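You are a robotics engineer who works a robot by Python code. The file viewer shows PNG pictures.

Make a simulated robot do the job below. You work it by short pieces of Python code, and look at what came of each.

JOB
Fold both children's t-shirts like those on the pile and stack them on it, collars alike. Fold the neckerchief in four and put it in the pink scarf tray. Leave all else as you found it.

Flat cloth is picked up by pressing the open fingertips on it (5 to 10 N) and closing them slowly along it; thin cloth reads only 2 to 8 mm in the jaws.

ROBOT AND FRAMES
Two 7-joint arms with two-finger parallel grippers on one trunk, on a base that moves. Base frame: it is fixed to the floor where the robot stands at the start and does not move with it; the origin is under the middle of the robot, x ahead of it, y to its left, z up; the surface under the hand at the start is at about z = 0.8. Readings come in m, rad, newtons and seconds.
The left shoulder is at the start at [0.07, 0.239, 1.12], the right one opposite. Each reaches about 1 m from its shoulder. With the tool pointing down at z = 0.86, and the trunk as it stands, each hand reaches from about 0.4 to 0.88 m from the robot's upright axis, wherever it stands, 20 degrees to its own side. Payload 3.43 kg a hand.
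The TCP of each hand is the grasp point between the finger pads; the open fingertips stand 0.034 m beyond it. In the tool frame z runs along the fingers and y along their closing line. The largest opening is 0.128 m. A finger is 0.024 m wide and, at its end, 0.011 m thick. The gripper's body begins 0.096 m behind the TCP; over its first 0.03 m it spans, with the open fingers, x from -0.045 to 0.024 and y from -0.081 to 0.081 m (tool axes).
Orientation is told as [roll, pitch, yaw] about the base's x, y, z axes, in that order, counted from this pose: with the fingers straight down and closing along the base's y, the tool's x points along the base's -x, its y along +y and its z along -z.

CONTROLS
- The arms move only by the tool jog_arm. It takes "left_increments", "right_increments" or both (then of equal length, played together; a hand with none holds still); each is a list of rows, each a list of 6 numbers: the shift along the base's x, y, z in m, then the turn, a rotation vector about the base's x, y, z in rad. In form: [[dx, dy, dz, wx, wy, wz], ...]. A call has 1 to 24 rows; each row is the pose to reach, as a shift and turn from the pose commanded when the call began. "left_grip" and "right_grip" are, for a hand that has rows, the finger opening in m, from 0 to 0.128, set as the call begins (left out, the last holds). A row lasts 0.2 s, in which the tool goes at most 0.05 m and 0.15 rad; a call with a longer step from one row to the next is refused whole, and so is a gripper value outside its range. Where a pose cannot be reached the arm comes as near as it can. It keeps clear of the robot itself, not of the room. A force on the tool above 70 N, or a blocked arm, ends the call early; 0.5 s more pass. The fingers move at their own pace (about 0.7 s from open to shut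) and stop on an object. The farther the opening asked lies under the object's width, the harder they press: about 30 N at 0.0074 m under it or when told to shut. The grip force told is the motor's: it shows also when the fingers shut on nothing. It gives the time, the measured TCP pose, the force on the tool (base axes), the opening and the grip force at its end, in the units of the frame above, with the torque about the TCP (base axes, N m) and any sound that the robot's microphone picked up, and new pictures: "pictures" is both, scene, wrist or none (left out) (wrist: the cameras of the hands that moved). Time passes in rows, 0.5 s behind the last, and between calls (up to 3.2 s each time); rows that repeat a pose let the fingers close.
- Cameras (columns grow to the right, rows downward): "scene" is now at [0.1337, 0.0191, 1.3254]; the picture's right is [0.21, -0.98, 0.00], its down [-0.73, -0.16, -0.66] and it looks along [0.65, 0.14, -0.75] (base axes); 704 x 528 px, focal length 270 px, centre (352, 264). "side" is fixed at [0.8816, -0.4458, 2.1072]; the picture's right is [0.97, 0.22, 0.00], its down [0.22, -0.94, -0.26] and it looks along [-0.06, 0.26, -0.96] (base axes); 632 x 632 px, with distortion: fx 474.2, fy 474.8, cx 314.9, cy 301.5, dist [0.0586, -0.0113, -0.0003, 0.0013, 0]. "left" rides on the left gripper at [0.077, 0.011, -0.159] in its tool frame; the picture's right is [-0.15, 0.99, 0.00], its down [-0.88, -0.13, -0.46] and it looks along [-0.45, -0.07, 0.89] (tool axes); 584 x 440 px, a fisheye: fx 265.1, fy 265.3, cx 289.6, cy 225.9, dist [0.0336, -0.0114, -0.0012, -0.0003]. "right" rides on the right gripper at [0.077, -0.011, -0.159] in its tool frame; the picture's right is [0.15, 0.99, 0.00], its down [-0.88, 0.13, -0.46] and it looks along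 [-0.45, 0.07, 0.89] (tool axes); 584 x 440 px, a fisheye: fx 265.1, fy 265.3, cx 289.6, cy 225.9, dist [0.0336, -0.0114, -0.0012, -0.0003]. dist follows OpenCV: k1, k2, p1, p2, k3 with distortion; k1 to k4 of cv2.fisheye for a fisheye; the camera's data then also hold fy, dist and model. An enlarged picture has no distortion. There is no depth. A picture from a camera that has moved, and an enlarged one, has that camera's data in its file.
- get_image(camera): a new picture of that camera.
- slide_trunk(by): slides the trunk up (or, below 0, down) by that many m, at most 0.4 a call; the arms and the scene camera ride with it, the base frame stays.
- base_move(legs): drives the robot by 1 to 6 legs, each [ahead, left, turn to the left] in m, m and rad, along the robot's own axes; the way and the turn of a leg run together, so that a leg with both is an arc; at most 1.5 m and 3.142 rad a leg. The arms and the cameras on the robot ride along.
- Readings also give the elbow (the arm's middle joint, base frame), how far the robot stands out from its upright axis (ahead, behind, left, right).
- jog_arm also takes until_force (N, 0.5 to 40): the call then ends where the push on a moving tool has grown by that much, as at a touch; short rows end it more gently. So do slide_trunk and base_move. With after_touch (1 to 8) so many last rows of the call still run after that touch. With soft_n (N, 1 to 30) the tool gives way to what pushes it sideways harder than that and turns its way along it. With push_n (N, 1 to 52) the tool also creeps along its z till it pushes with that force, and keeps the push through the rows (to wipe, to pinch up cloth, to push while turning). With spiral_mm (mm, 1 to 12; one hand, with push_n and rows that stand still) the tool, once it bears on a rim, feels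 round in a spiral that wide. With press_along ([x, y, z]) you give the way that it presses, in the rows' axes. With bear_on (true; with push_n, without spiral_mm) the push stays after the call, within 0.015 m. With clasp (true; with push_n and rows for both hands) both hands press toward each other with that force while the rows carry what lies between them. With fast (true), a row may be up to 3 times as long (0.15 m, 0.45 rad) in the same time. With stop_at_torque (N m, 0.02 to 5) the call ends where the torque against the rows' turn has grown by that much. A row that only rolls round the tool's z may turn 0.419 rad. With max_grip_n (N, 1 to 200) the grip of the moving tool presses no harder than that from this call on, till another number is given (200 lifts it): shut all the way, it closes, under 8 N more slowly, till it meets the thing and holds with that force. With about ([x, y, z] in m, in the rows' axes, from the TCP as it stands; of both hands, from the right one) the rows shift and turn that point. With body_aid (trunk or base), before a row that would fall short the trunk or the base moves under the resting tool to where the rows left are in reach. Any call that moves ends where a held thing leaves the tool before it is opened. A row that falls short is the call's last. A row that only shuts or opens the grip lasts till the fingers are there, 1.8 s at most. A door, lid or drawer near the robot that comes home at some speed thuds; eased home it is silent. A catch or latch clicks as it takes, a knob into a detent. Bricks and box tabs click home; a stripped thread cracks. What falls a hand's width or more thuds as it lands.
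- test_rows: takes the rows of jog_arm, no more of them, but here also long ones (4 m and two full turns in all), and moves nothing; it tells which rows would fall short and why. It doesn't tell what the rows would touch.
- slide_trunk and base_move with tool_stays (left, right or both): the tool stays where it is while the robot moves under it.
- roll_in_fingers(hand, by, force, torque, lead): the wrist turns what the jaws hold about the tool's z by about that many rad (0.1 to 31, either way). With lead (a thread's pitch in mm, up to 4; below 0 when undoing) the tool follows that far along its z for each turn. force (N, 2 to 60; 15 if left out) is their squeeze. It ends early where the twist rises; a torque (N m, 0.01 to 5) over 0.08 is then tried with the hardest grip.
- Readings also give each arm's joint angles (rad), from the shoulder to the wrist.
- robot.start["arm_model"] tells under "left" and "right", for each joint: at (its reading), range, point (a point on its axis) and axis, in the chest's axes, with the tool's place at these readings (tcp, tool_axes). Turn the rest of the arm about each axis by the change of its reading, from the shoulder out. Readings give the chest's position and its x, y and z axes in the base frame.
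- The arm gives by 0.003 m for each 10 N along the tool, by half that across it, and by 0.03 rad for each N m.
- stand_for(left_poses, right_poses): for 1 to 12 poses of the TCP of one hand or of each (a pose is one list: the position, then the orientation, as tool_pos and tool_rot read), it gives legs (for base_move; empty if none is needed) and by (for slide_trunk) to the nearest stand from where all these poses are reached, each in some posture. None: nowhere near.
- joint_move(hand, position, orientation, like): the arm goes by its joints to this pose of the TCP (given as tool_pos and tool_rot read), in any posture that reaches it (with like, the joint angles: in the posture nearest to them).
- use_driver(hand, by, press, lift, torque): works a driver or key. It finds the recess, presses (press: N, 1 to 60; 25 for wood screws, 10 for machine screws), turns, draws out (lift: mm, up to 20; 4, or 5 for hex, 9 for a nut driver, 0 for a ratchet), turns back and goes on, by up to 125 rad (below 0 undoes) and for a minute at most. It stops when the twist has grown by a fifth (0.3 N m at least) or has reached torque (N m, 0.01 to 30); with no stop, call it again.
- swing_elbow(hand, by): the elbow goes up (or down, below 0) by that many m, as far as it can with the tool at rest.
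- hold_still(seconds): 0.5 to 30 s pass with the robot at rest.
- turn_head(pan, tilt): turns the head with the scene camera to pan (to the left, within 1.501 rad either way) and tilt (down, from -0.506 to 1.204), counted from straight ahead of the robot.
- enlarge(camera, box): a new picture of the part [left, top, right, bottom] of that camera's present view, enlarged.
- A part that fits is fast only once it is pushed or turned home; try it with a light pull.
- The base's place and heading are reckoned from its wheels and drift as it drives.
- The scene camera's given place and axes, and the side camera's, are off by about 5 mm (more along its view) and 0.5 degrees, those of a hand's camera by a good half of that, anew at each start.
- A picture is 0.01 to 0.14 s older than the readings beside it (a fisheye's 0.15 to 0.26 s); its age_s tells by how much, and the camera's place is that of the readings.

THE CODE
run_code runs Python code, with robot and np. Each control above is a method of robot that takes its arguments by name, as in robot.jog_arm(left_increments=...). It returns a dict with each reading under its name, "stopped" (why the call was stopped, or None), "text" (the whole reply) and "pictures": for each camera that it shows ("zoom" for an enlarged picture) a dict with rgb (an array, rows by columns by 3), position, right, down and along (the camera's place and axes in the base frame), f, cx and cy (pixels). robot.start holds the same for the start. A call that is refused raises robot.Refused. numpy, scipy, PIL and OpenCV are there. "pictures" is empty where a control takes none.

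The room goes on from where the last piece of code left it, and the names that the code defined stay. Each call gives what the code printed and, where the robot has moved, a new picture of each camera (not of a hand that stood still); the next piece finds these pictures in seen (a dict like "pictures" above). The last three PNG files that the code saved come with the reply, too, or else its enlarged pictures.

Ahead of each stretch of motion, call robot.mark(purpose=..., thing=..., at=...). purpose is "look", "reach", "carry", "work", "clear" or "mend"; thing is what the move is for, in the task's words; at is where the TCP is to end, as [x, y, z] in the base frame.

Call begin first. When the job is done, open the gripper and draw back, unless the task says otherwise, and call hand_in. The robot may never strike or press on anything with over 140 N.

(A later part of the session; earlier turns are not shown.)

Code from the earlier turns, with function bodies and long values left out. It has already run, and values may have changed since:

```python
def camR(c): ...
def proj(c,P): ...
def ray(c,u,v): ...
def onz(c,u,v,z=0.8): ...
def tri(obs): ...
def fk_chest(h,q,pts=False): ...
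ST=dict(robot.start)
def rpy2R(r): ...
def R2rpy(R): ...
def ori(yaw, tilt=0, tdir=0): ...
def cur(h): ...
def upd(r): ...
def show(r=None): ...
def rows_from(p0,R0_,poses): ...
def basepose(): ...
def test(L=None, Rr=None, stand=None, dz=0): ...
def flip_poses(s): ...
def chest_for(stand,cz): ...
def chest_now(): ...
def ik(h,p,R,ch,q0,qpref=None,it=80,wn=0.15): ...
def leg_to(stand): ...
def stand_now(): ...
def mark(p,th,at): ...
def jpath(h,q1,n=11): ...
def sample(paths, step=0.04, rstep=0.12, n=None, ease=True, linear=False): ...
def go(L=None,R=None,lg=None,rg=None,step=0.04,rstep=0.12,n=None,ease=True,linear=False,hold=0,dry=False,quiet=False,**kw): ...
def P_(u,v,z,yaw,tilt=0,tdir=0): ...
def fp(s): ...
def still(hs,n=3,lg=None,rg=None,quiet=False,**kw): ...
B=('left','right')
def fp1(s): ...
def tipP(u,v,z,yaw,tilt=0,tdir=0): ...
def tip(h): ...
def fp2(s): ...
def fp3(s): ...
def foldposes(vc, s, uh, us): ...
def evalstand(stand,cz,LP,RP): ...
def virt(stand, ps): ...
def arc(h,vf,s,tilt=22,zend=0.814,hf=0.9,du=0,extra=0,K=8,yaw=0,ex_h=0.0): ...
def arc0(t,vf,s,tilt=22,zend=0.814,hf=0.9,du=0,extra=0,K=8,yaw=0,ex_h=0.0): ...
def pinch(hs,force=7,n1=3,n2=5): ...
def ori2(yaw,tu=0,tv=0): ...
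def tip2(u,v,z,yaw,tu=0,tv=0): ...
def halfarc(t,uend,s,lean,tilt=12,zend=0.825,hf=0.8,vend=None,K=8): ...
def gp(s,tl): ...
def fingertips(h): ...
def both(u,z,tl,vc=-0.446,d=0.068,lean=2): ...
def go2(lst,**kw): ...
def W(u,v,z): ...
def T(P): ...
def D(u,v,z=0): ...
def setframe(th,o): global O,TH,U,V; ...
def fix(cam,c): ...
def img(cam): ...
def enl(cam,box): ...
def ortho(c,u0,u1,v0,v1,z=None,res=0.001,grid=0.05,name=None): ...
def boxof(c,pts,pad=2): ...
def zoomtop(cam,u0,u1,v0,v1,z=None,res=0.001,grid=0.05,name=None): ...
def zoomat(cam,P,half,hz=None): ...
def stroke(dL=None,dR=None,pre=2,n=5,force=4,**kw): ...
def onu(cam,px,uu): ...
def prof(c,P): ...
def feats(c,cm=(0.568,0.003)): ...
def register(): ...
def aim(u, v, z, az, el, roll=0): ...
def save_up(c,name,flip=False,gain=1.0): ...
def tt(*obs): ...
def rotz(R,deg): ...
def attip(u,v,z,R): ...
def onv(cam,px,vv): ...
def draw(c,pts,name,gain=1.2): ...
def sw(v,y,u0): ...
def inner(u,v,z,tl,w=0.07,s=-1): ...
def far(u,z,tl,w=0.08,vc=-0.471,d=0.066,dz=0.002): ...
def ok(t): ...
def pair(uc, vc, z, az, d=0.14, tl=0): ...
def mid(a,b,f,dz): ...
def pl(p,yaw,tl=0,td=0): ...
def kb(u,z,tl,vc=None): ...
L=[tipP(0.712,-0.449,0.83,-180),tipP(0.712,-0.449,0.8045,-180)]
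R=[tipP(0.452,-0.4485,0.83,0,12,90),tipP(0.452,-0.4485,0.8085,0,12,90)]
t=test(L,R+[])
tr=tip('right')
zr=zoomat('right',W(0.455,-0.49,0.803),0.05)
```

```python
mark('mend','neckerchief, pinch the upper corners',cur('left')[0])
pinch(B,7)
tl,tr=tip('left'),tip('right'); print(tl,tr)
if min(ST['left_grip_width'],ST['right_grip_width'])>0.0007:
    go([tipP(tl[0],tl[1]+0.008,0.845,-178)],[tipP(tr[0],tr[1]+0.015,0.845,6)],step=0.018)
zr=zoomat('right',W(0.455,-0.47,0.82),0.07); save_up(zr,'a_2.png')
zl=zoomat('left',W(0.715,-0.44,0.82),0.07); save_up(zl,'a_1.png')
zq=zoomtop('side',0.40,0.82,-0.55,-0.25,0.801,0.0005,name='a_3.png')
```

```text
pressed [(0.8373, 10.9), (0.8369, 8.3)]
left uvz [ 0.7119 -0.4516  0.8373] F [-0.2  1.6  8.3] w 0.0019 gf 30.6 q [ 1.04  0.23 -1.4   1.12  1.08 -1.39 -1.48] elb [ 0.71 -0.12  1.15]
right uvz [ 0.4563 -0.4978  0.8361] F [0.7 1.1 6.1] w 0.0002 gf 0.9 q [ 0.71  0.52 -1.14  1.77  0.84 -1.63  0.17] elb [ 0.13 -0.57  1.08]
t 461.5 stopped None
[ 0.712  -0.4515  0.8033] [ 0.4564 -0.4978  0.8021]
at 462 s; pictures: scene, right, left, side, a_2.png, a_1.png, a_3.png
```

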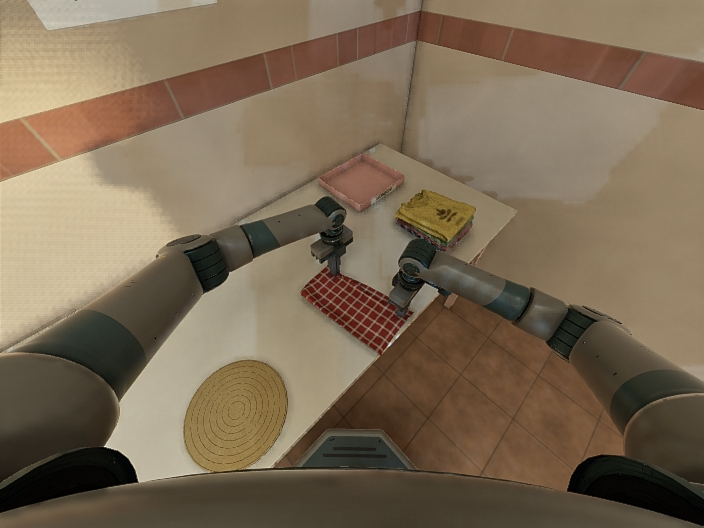

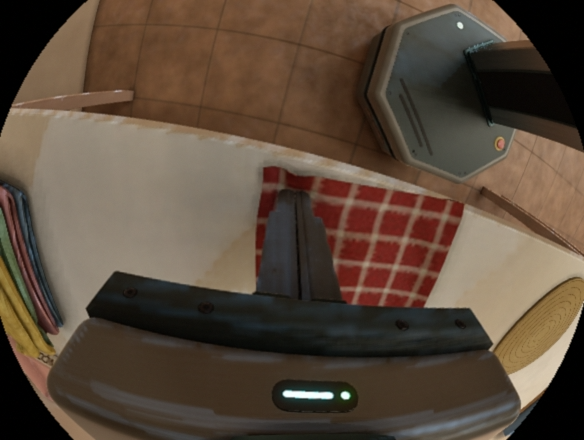

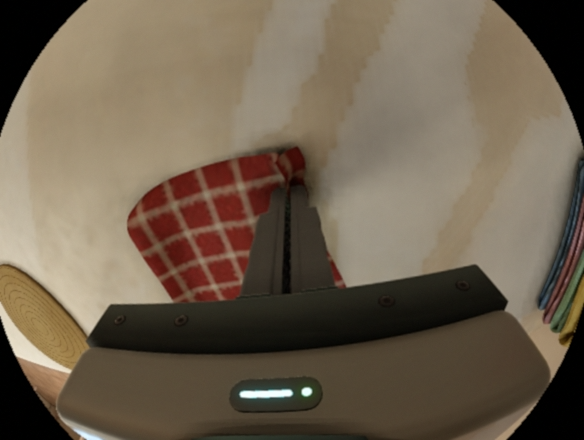

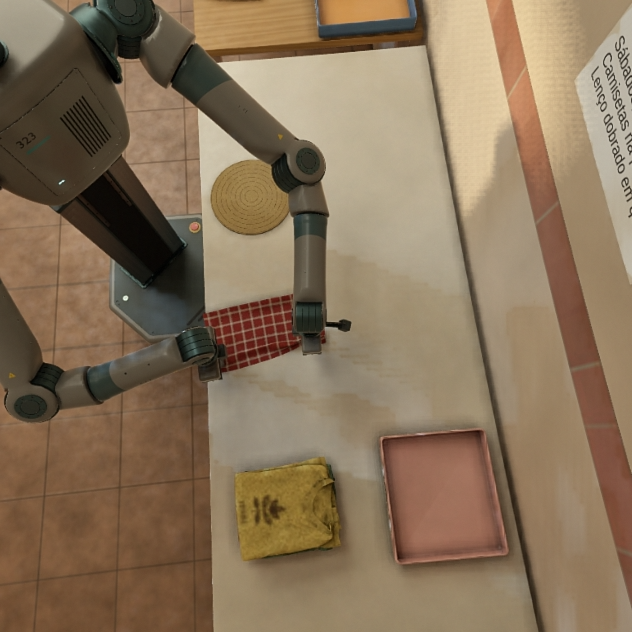

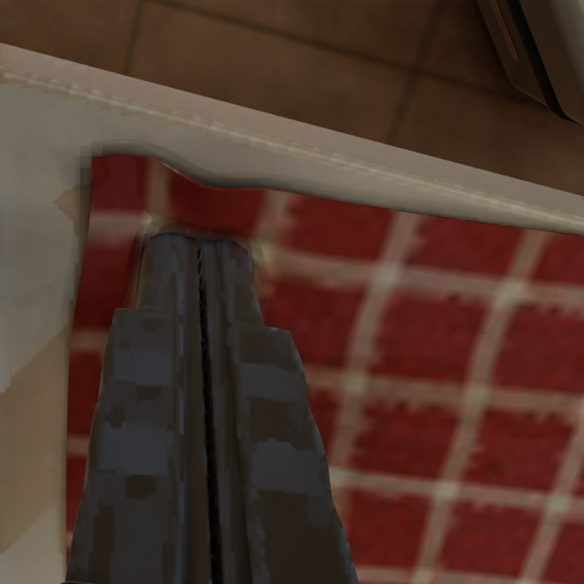

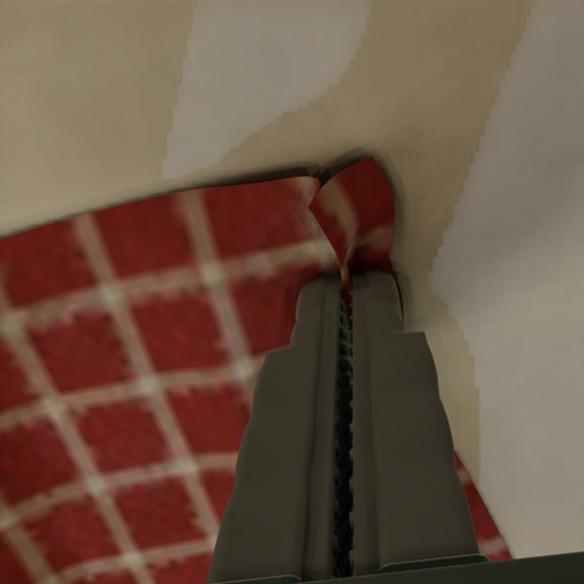

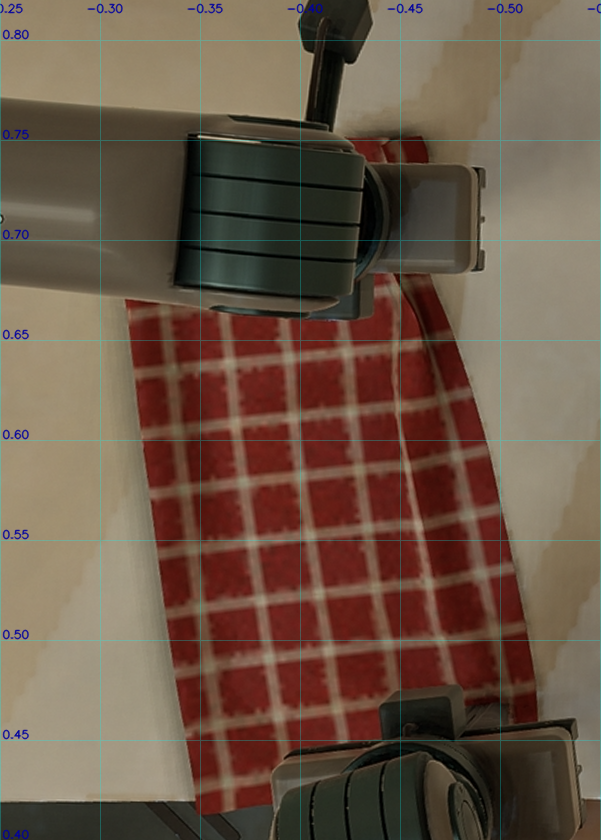

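```python
zr=zoomtop('right',0.40,0.52,-0.56,-0.42,0.802,0.00025,0.02,name='a_1.png')
zs=zoomtop('scene',0.40,0.56,-0.56,-0.40,0.802,0.0003,0.02,name='a_2.png')
def pr2(uc,vc,z,yawR,az=0,tl=0,d=0.116,dzR=0.018,dvR=-0.012):
    e=np.array([np.cos(np.radians(az)),np.sin(np.radians(az))])
    return (tipP(uc+d*e[0],vc+d*e[1],z,az-180,tl,az+90),tipP(uc-d*e[0],vc-d*e[1]+dvR,z+dzR,az+yawR,tl,az+90))
for yr in (90,-90):
    ps=[(cur('left'),tipP(0.46,-0.51,0.84,7+yr/2)),(cur('left'),tipP(0.46,-0.51,0.802,7+yr)),pr2(0.6,-0.45,1.13,yr),pr2(0.6,-0.21,0.9,yr),pr2(0.6,-0.39,0.836,yr,tl=-30,dzR=0),pr2(0.6,-0.39,0.805,yr,dzR=0)]
    print(yr,[l[:200] for l in test([p[0] for p in ps],[p[1] for p in ps]).split('\n')])
```

```text
90 ['every row is in reach']
-90 ['every row is in reach']
at 462 s; pictures: scene, side, a_1.png, a_2.png
```

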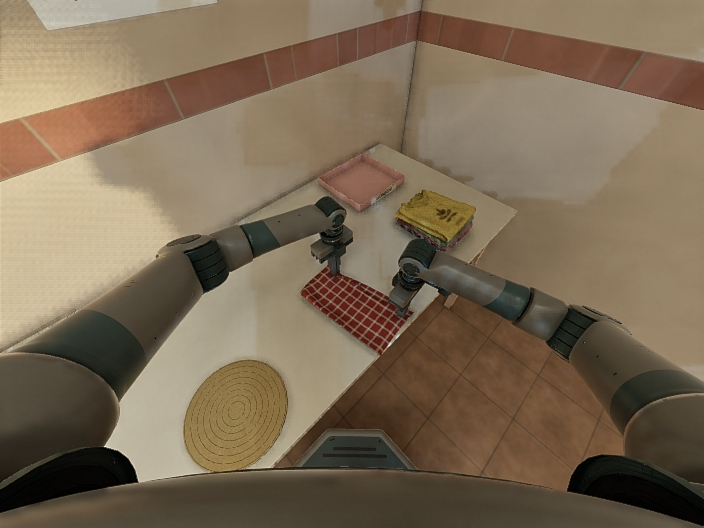

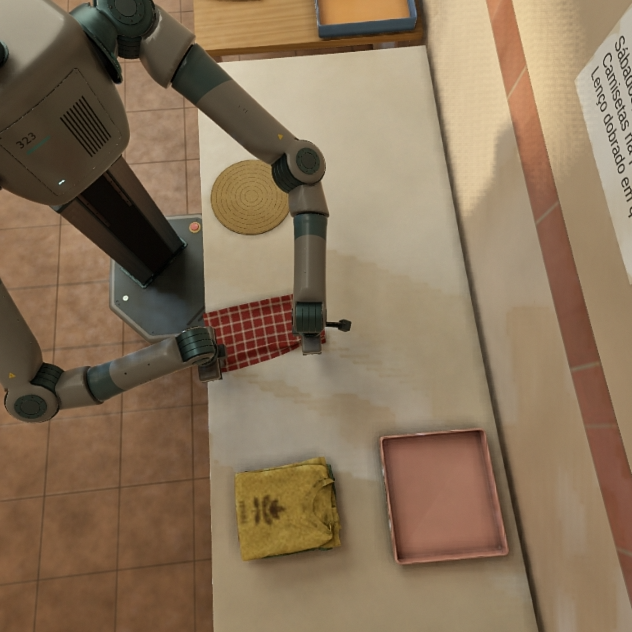

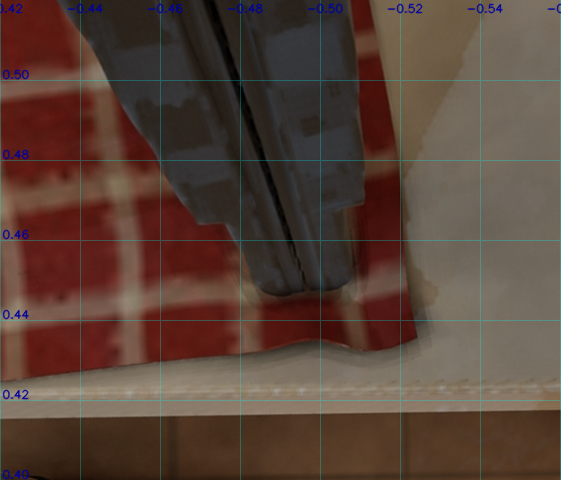

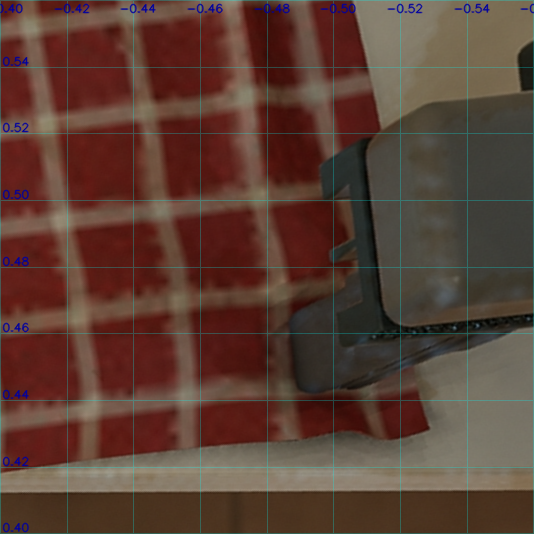

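```python
tr=tip('right')
R=[tipP(tr[0],tr[1],0.818,12),tipP(0.461,-0.506,0.832,52),tipP(0.466,-0.512,0.822,91),tipP(0.466,-0.5125,0.8055,96)]
t=test(None,R); print(t)
if ok(t):
    mark('mend','neckerchief, near upper corner',R[-1][0])
    go(None,R[:1],n=1,quiet=True)
    go(None,R[1:],rg=0.032,step=0.02,rstep=0.145)
    print(tip('right'))
    zr=zoomat('right',W(0.466,-0.51,0.803),0.05); save_up(zr,'a_1.png')
```

```text
every row is in reach
left uvz [ 0.7117 -0.4517  0.8372] F [0.6 0.9 8.6] w 0.0019 gf 30.1 q [ 1.04  0.23 -1.4   1.12  1.08 -1.39 -1.48] elb [ 0.71 -0.12  1.15]
right uvz [ 0.4682 -0.511   0.8389] F [ 0.4  0.1 -0.7] w 0.0321 gf 0.1 q [ 0.93  0.55 -1.43  1.72  1.   -1.46 -1.29] elb [ 0.15 -0.6   1.13]
t 464.9 stopped None
[ 0.4681 -0.5112  0.8049]
at 465 s; pictures: scene, right, side, a_1.png
```

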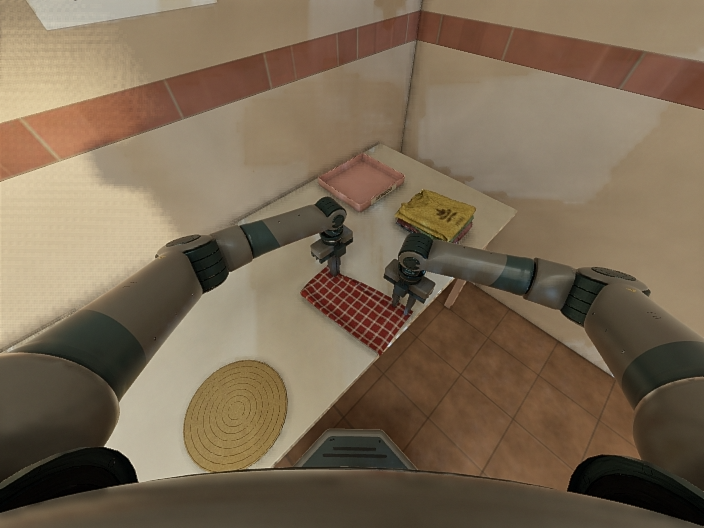

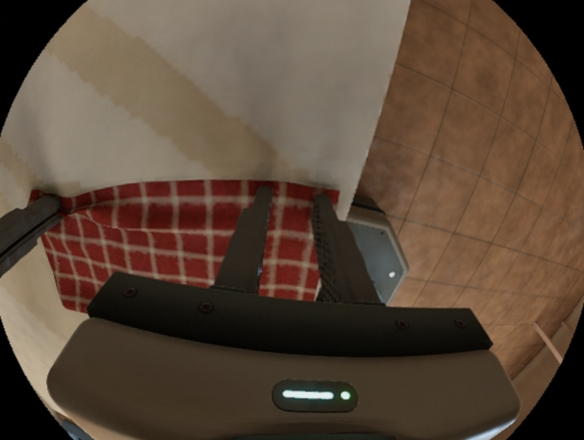

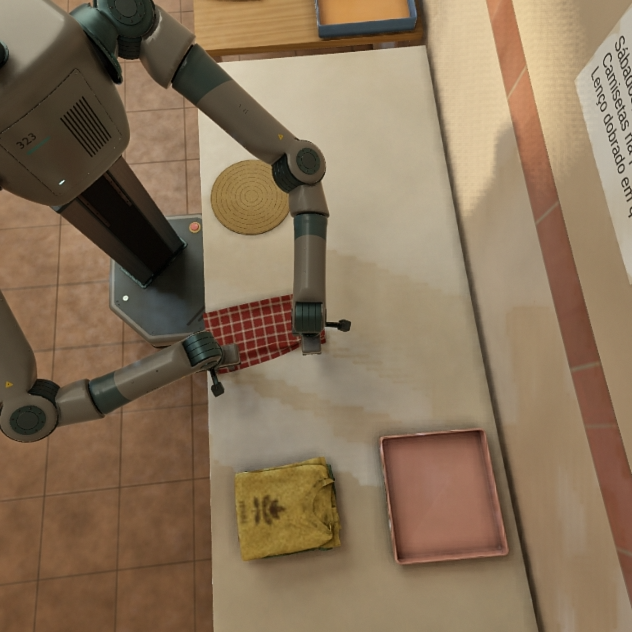

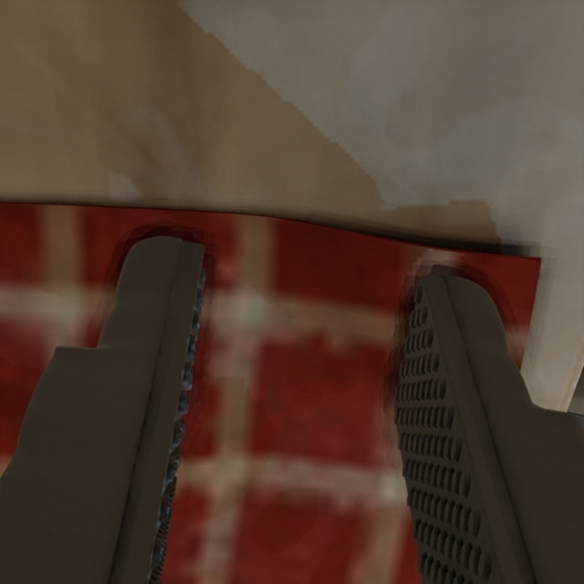

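```python
tr=tip('right')
go(None,[tipP(0.467,-0.5145,0.8075,96),tipP(0.467,-0.5175,0.805,96)],n=2,quiet=True)
pinch(('right',),7)
tl,tr=tip('left'),tip('right'); print(tl,tr)
if ST['right_grip_width']>0.0007:
    go([tipP(tl[0]-0.003,tl[1]+0.008,0.845,-176)],[tipP(tr[0]+0.003,tr[1]+0.018,0.85,98)],step=0.018)
zr=zoomat('right',W(0.48,-0.49,0.82),0.08); save_up(zr,'a_2.png')
zq=zoomat('side',W(0.58,-0.46,0.82),0.19); save_up(zq,'a_3.png')
```

```text
pressed [(0.8351, 10.7)]
left uvz [ 0.7114 -0.4517  0.8373] F [ 0.4 -0.1  9.2] w 0.0019 gf 30.0 q [ 1.04  0.23 -1.4   1.12  1.08 -1.39 -1.48] elb [ 0.71 -0.12  1.15]
right uvz [ 0.4685 -0.5176  0.835 ] F [ 1.1 -0.7  6.7] w 0.0014 gf 30.2 q [ 0.92  0.56 -1.42  1.7   1.   -1.44 -1.31] elb [ 0.15 -0.61  1.13]
t 468.8 stopped None
[ 0.7115 -0.4517  0.8033] [ 0.4688 -0.5176  0.801 ]
left uvz [ 0.7098 -0.4424  0.8755] F [-0.2  0.4 -0.7] w 0.0019 gf 30.0 q [ 1.06  0.28 -1.36  1.26  1.09 -1.47 -1.34] elb [ 0.72 -0.11  1.16]
right uvz [ 0.4721 -0.4999  0.8825] F [-0.8  0.   0.7] w 0.0014 gf 30.5 q [ 0.97  0.56 -1.4   1.81  1.04 -1.53 -1.26] elb [ 0.15 -0.62  1.15]
t 470.2 stopped None
at 470 s; pictures: scene, right, left, side, a_2.png, a_3.png
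```

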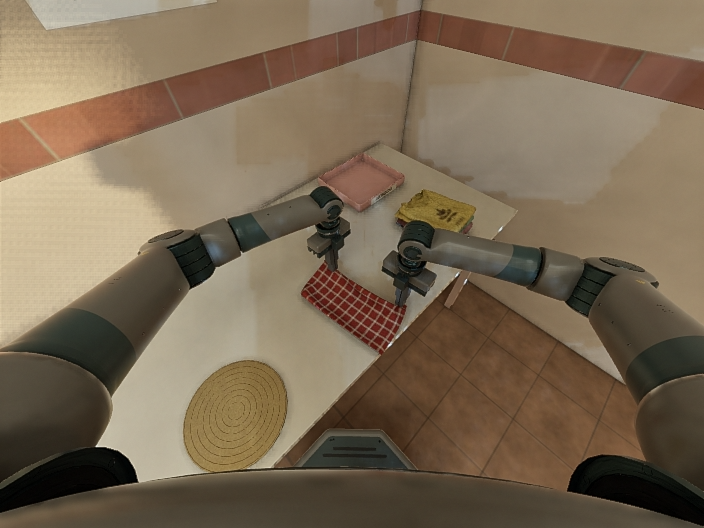

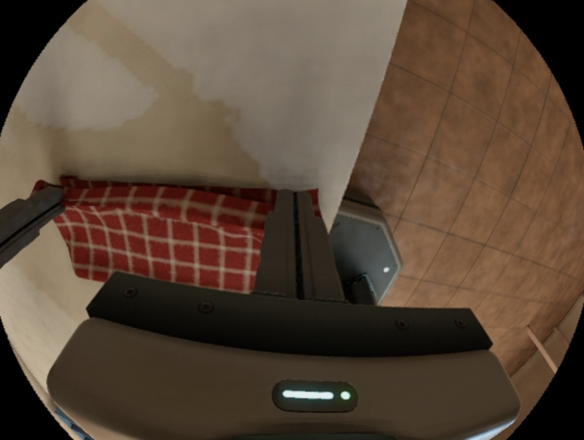

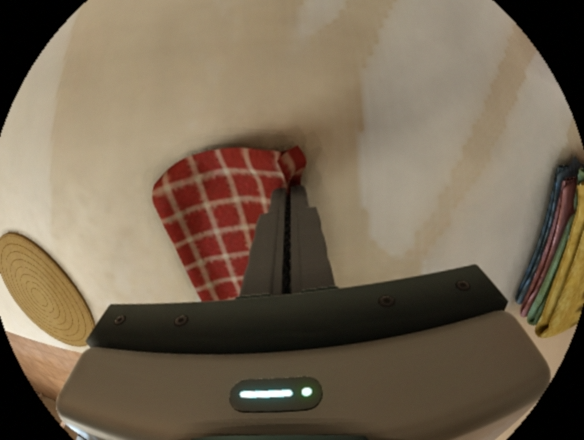

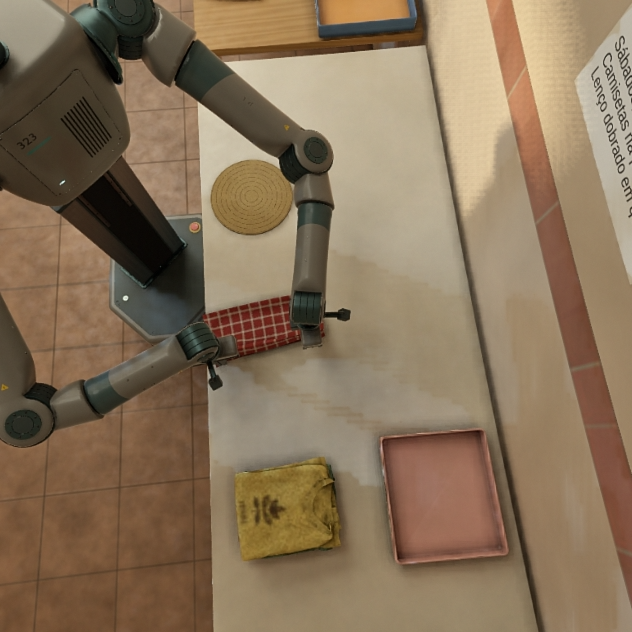

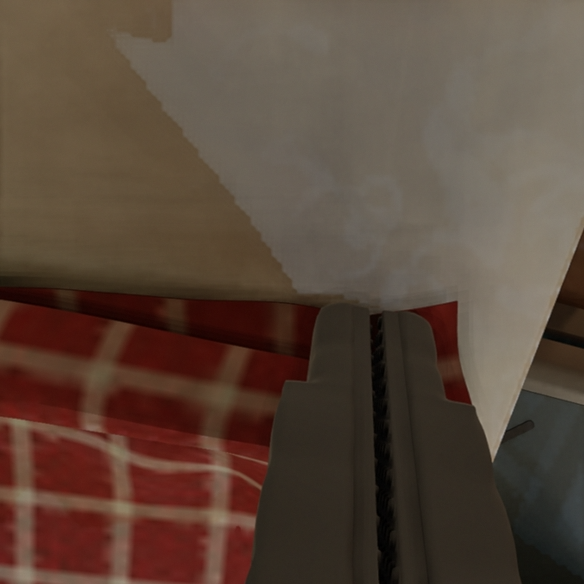

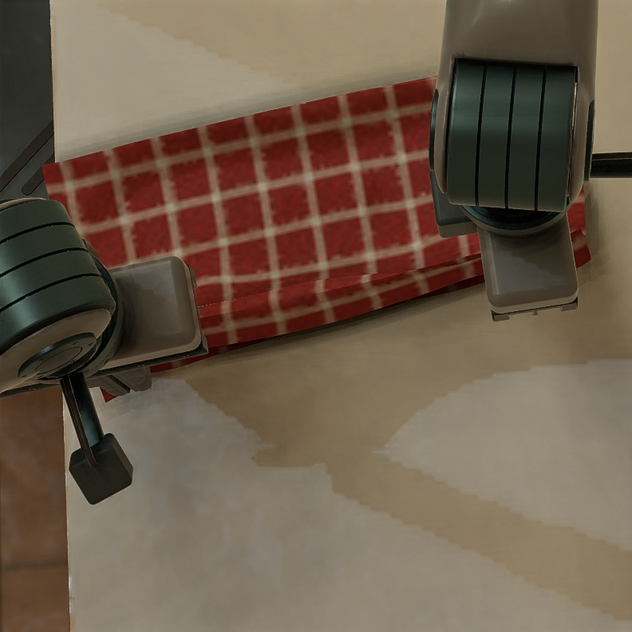

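```python
D2=0.120
def p2(uc,vc,z,az=0,tl=0,dzR=0.016,dvR=-0.012,tlR=None,d=None):
    d=D2 if d is None else d
    e=np.array([np.cos(np.radians(az)),np.sin(np.radians(az))])
    return (tipP(uc+d*e[0],vc+d*e[1],z,az-180,tl,az+90),tipP(uc-d*e[0],vc-d*e[1]+dvR,z+dzR,az+90,tl if tlR is None else tlR,az+90))
up=[p2(0.595,-0.43,0.92,7),p2(0.605,-0.42,1.02,3),p2(0.612,-0.455,1.135,0)]
t=test([x[0] for x in up],[x[1] for x in up]); print(t)
if ok(t):
    mark('mend','neckerchief, hang it open',up[-1][0][0])
    go2(up,step=0.035)
    print(tip('left'),tip('right'))
    z3=zoomat('scene',W(0.61,-0.455,0.99),0.2,0.18); save_up(z3,'a_3.png')
    z2=zoomat('side',W(0.61,-0.455,0.97),0.2,0.18); save_up(z2,'a_2.png')
    z1=zoomat('right',W(0.58,-0.455,0.90),0.17,0.1); save_up(z1,'a_1.png')
```

```text
every row is in reach
left uvz [ 0.7313 -0.4583  1.1667] F [ 0.1  0.1 -0.6] w 0.0019 gf 30.1 q [ 1.51  0.32 -1.33  1.36  1.46 -1.77 -1.34] elb [ 0.77 -0.12  1.34]
right uvz [ 0.4913 -0.4665  1.1857] F [ 0.   0.  -0.9] w 0.0014 gf 29.9 q [ 1.57  0.52 -1.38  2.    1.64 -1.74 -0.86] elb [ 0.22 -0.65  1.37]
t 473.8 stopped None
[ 0.7313 -0.4582  1.1327] [ 0.4913 -0.4666  1.1517]
at 474 s; pictures: scene, right, left, side, a_3.png, a_2.png, a_1.png
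```

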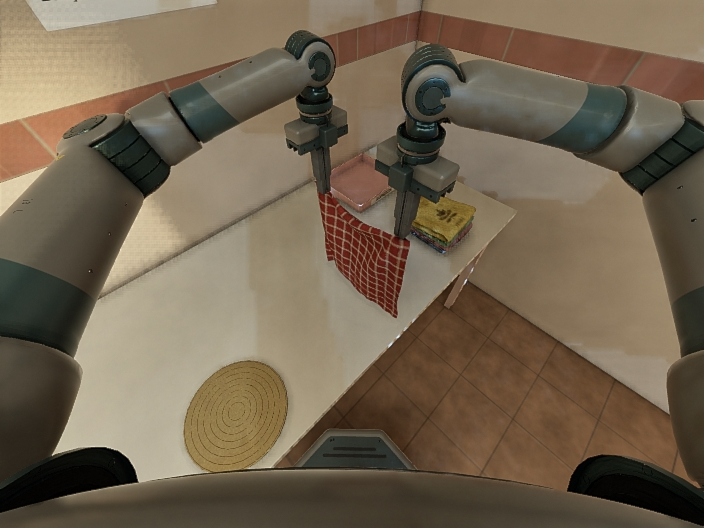

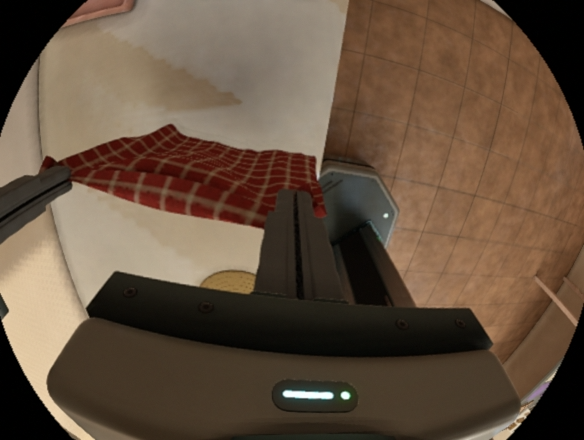

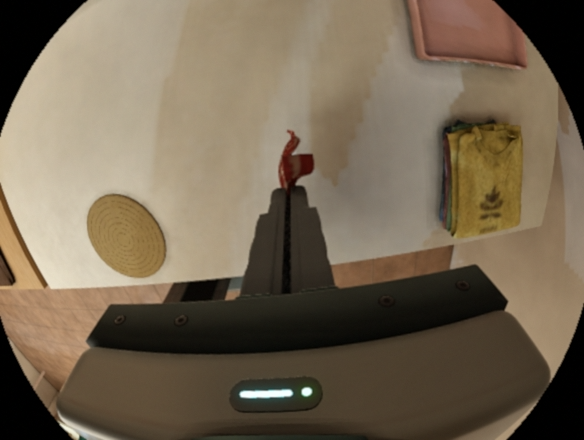

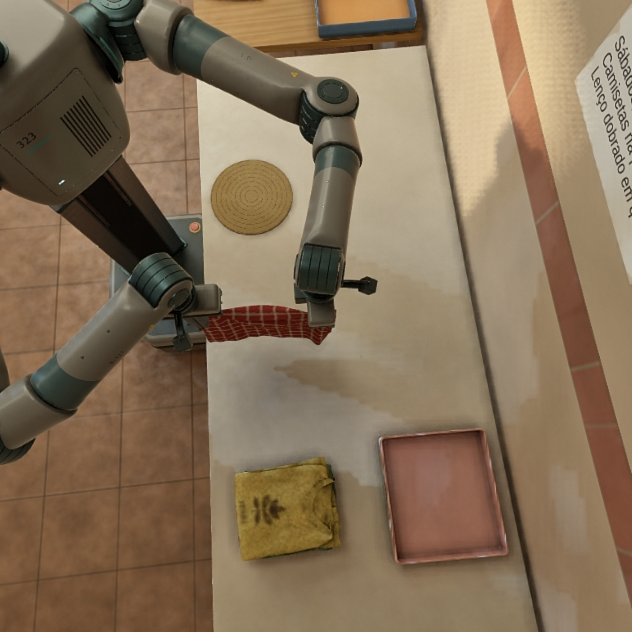

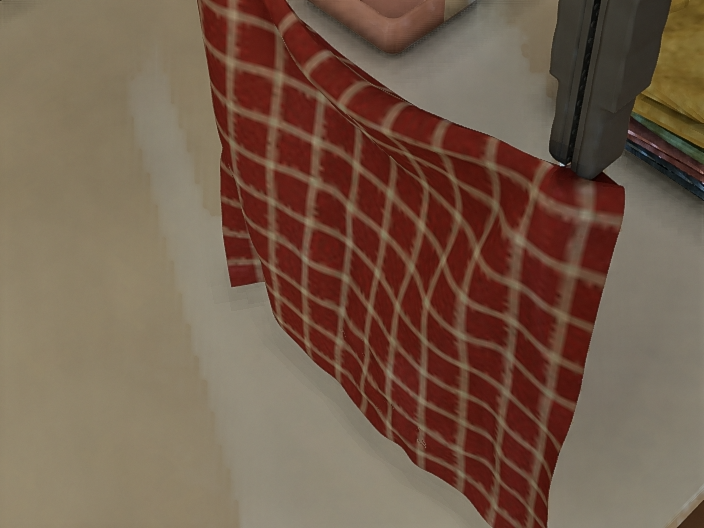

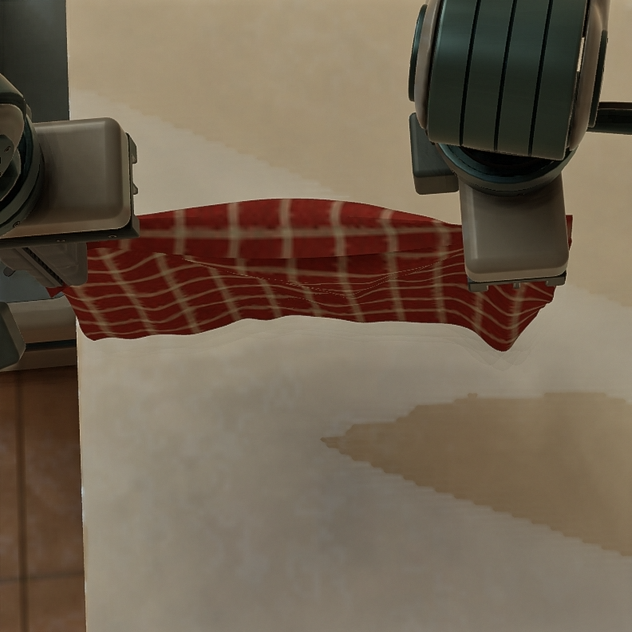

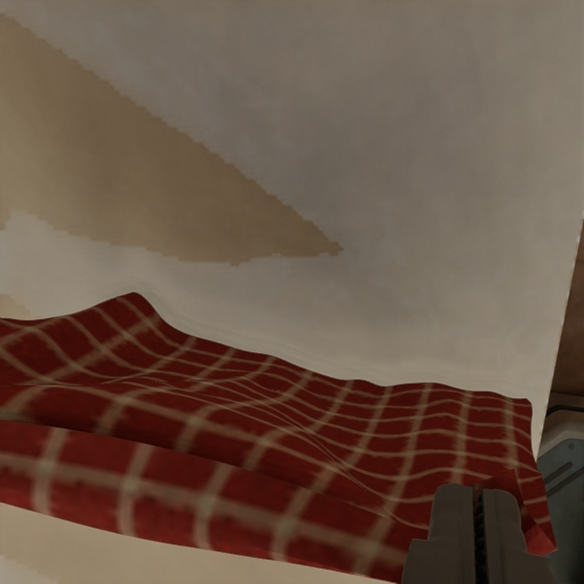

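```python
print(tt((z1,530,400),(z2,88,337)),tt((z1,133,293),(z2,506,350)),tt((z3,231,286),(z2,552,302)),tt((z1,553,550),(z2,50,293)))
D2=0.1222; UC=0.622
lay=[p2(UC,-0.462,1.118),p2(UC,-0.432,1.088),p2(UC,-0.385,1.058),p2(UC,-0.31,0.995),p2(UC,-0.215,0.905,dzR=0.02,dvR=-0.004)]
t=test([x[0] for x in lay],[x[1] for x in lay]); print(t)
```

```text
(array([ 0.4385, -0.4424,  0.8488]), array([0.0027, 0.0027])) (array([ 0.7315, -0.4729,  0.8377]), array([0.0002, 0.0002])) (array([ 0.7615, -0.4452,  0.8284]), array([0.0087, 0.0087])) (array([ 0.4883, -0.4918,  1.2256]), array([0.0104, 0.0104]))
every row is in reach
at 474 s; pictures: scene, side
```

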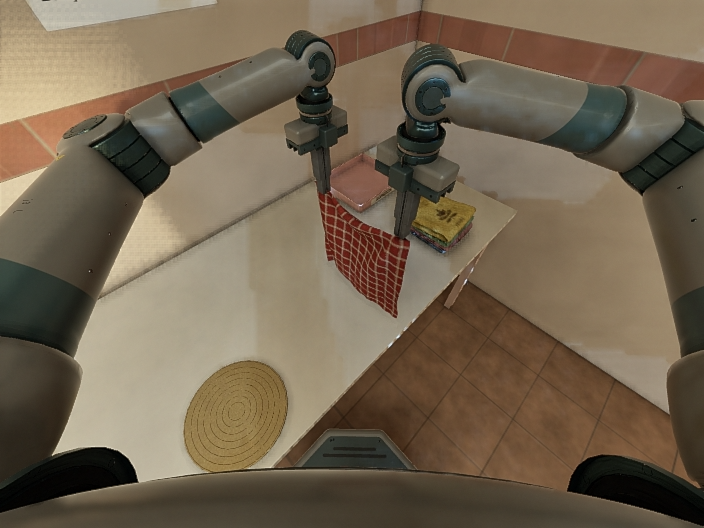

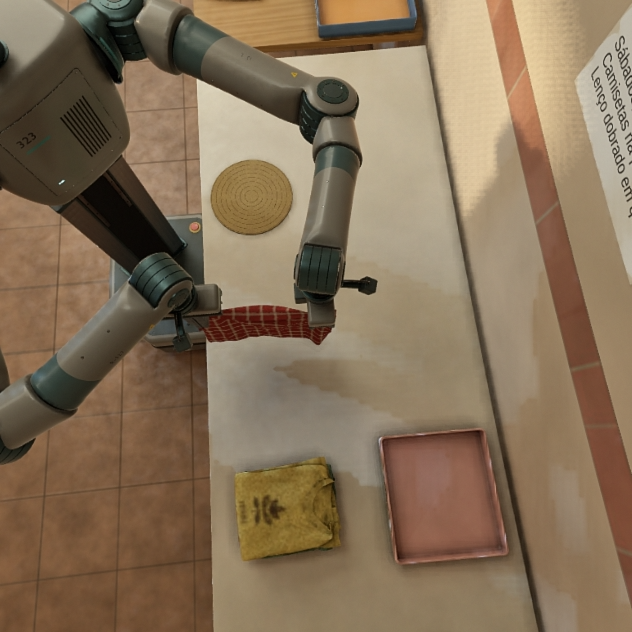

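```python
k=dict(dzR=0.009)
lay=[p2(UC,-0.462,1.108,**k),p2(UC,-0.432,1.081,**k),p2(UC,-0.385,1.055,**k),p2(UC,-0.31,0.995,**k),p2(UC,-0.215,0.905,dzR=0.010,dvR=-0.004)]
t=test([x[0] for x in lay],[x[1] for x in lay]); print(t)
if ok(t):
    mark('work','neckerchief, lay the first half flat',lay[-1][0][0])
    go2(lay,step=0.028)
    print(tip('left'),tip('right'))
    zs=zoomtop('scene',0.40,0.82,-0.52,-0.12,0.801,0.0005,name='a_1.png')
    zq=zoomtop('side',0.40,0.82,-0.52,-0.12,0.801,0.0005,name='a_2.png')
    ortho(img('right'),0.40,0.82,-0.52,-0.12,0.801,0.0005,0.05,'a_3.png')
```

```text
every row is in reach
left uvz [ 0.7452 -0.2123  0.941 ] F [0.6 0.2 0.3] w 0.0019 gf 29.5 q [ 1.1   0.86 -1.45  1.95  1.2  -1.47 -1.28] elb [0.81 0.12 1.23]
right uvz [ 0.4994 -0.2201  0.9446] F [-0.3  0.  -0.1] w 0.0014 gf 29.9 q [ 1.16  0.07 -1.71  2.03  1.13 -1.61 -0.36] elb [ 0.35 -0.52  1.18]
t 478.7 stopped None
[ 0.7453 -0.2122  0.907 ] [ 0.4994 -0.2201  0.9106]
at 479 s; pictures: scene, right, left, side, a_1.png, a_2.png, a_3.png
```

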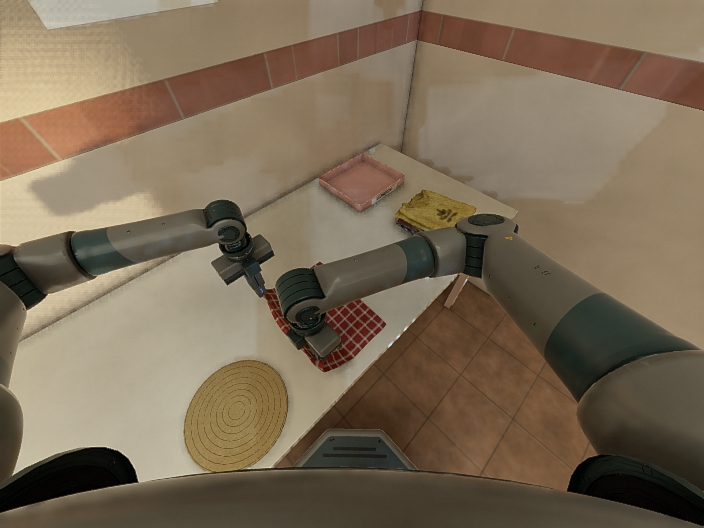

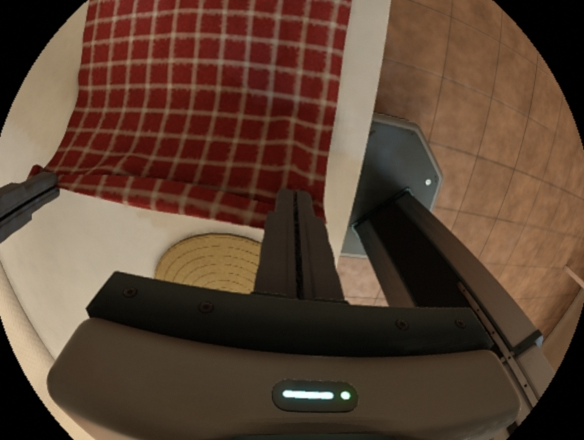

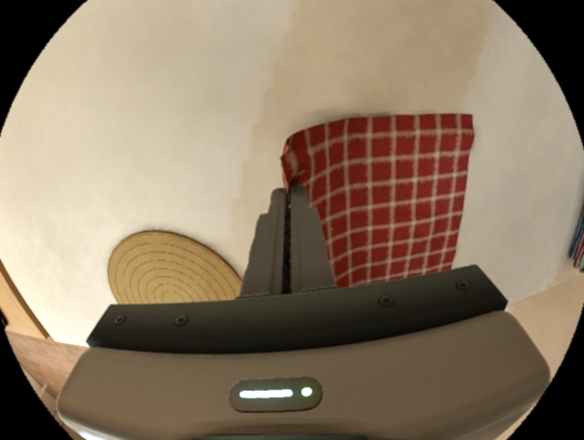

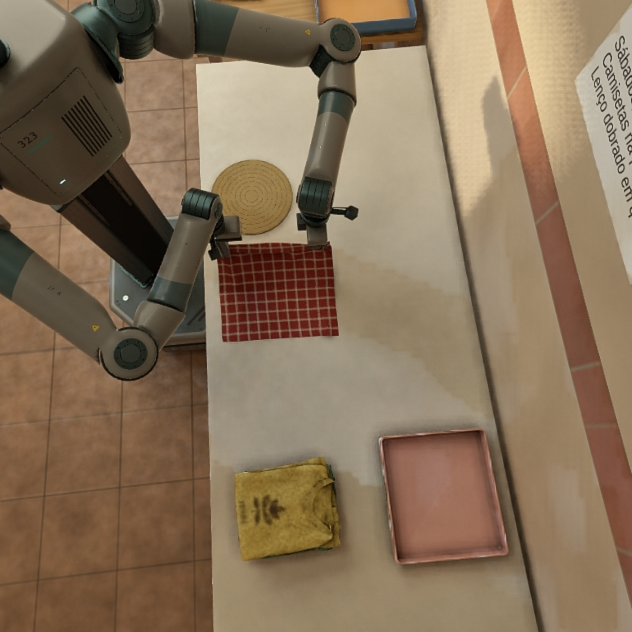

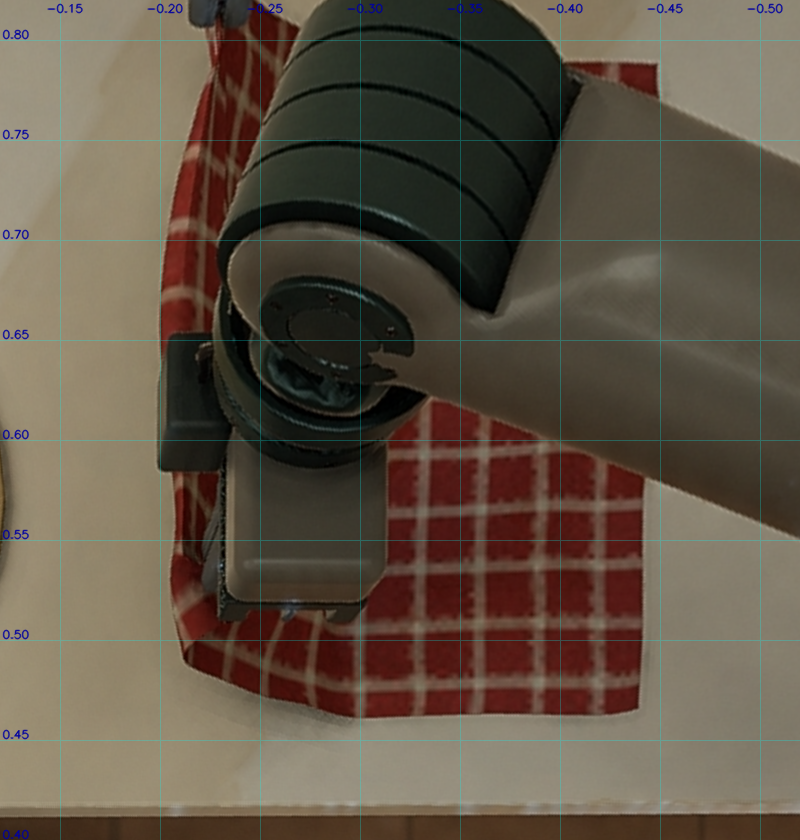

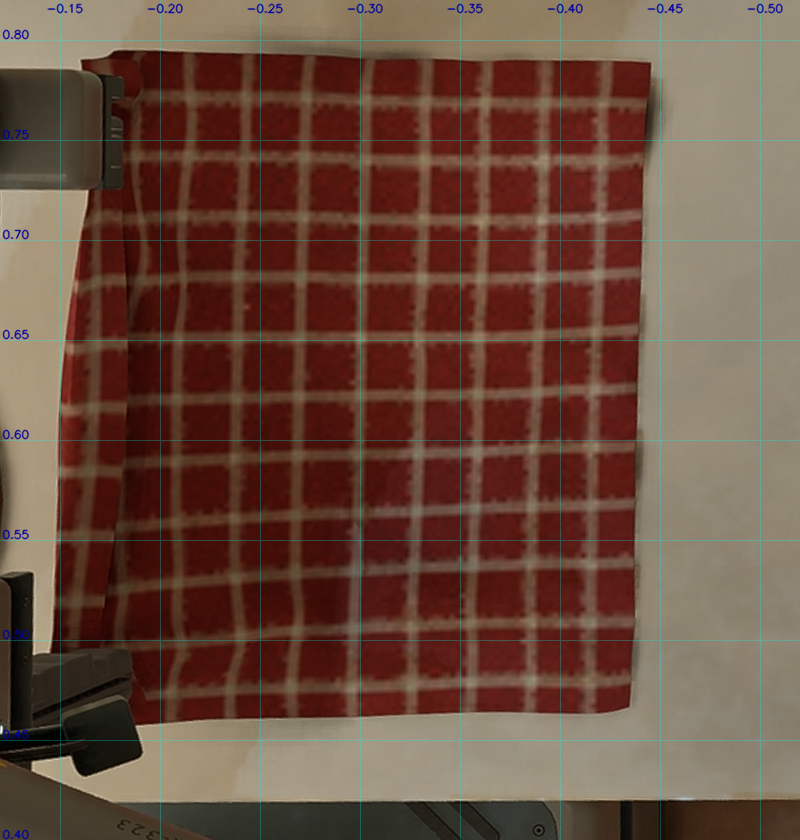

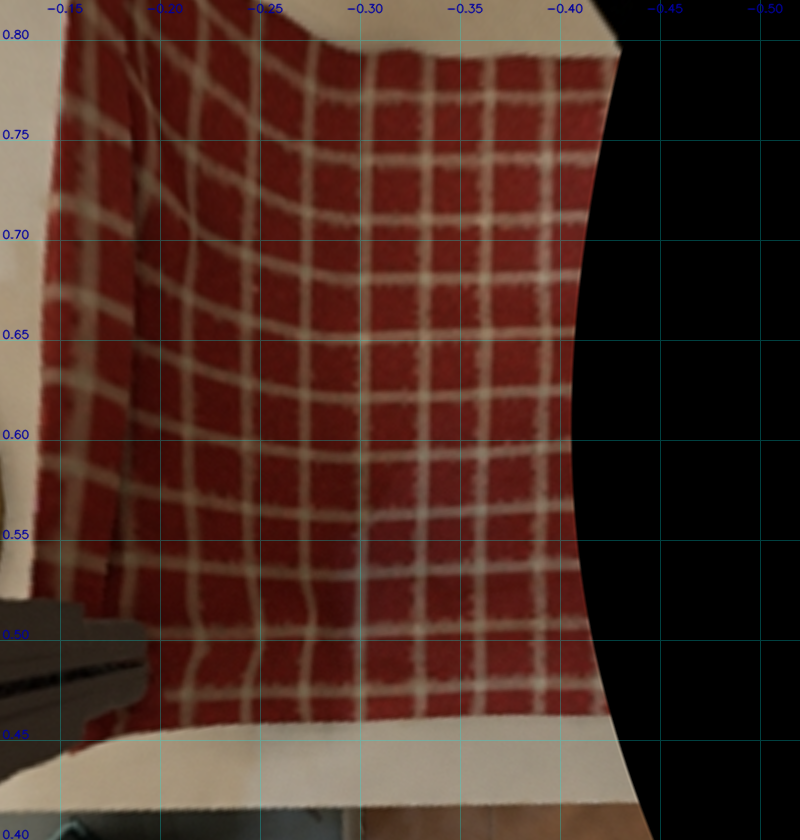

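```python
def LR(vl,hl,tl,vr,hr,tr,ul=0.748,ur=0.504): return (tipP(ul,vl,0.80+hl,-182,tl,88),tipP(ur,vr,0.80+hr,88,tr,88))
rev=[LR(-0.245,0.120,0,-0.252,0.128,0,0.746,0.501),LR(-0.280,0.121,-4,-0.287,0.131,-3),LR(-0.335,0.088,-14,-0.348,0.094,-10),LR(-0.383,0.052,-25,-0.402,0.054,-17),LR(-0.398,0.036,-30,-0.420,0.036,-20)]
t=test([x[0] for x in rev],[x[1] for x in rev]); print(t)
if ok(t):
    mark('work','neckerchief, first fold',rev[-1][0][0])
    go2(rev,step=0.024)
    print(tip('left'),tip('right'))
    zs=zoomtop('scene',0.42,0.82,-0.50,-0.22,0.803,0.0005,name='a_1.png')
    zq=zoomtop('side',0.42,0.82,-0.50,-0.22,0.803,0.0005,name='a_2.png')
    zr=zoomat('right',W(0.58,-0.41,0.82),0.13); save_up(zr,'a_3.png')
```

```text
every row is in reach
left uvz [ 0.7511 -0.3811  0.8647] F [-1.3 -0.1 -0.2] w 0.0019 gf 30.3 q [ 0.91  0.68 -1.36  1.64  0.97 -0.87 -1.42] elb [0.77 0.07 1.15]
right uvz [ 0.5034 -0.4093  0.8688] F [ 0.  -0.5 -0.3] w 0.0014 gf 29.8 q [ 1.2   0.23 -1.9   1.86  0.91 -1.6  -0.53] elb [ 0.3  -0.58  1.2 ]
t 481.5 stopped None
[ 0.7504 -0.3981  0.8353] [ 0.5031 -0.4209  0.8369]
at 481 s; pictures: scene, right, left, side, a_1.png, a_2.png, a_3.png
```

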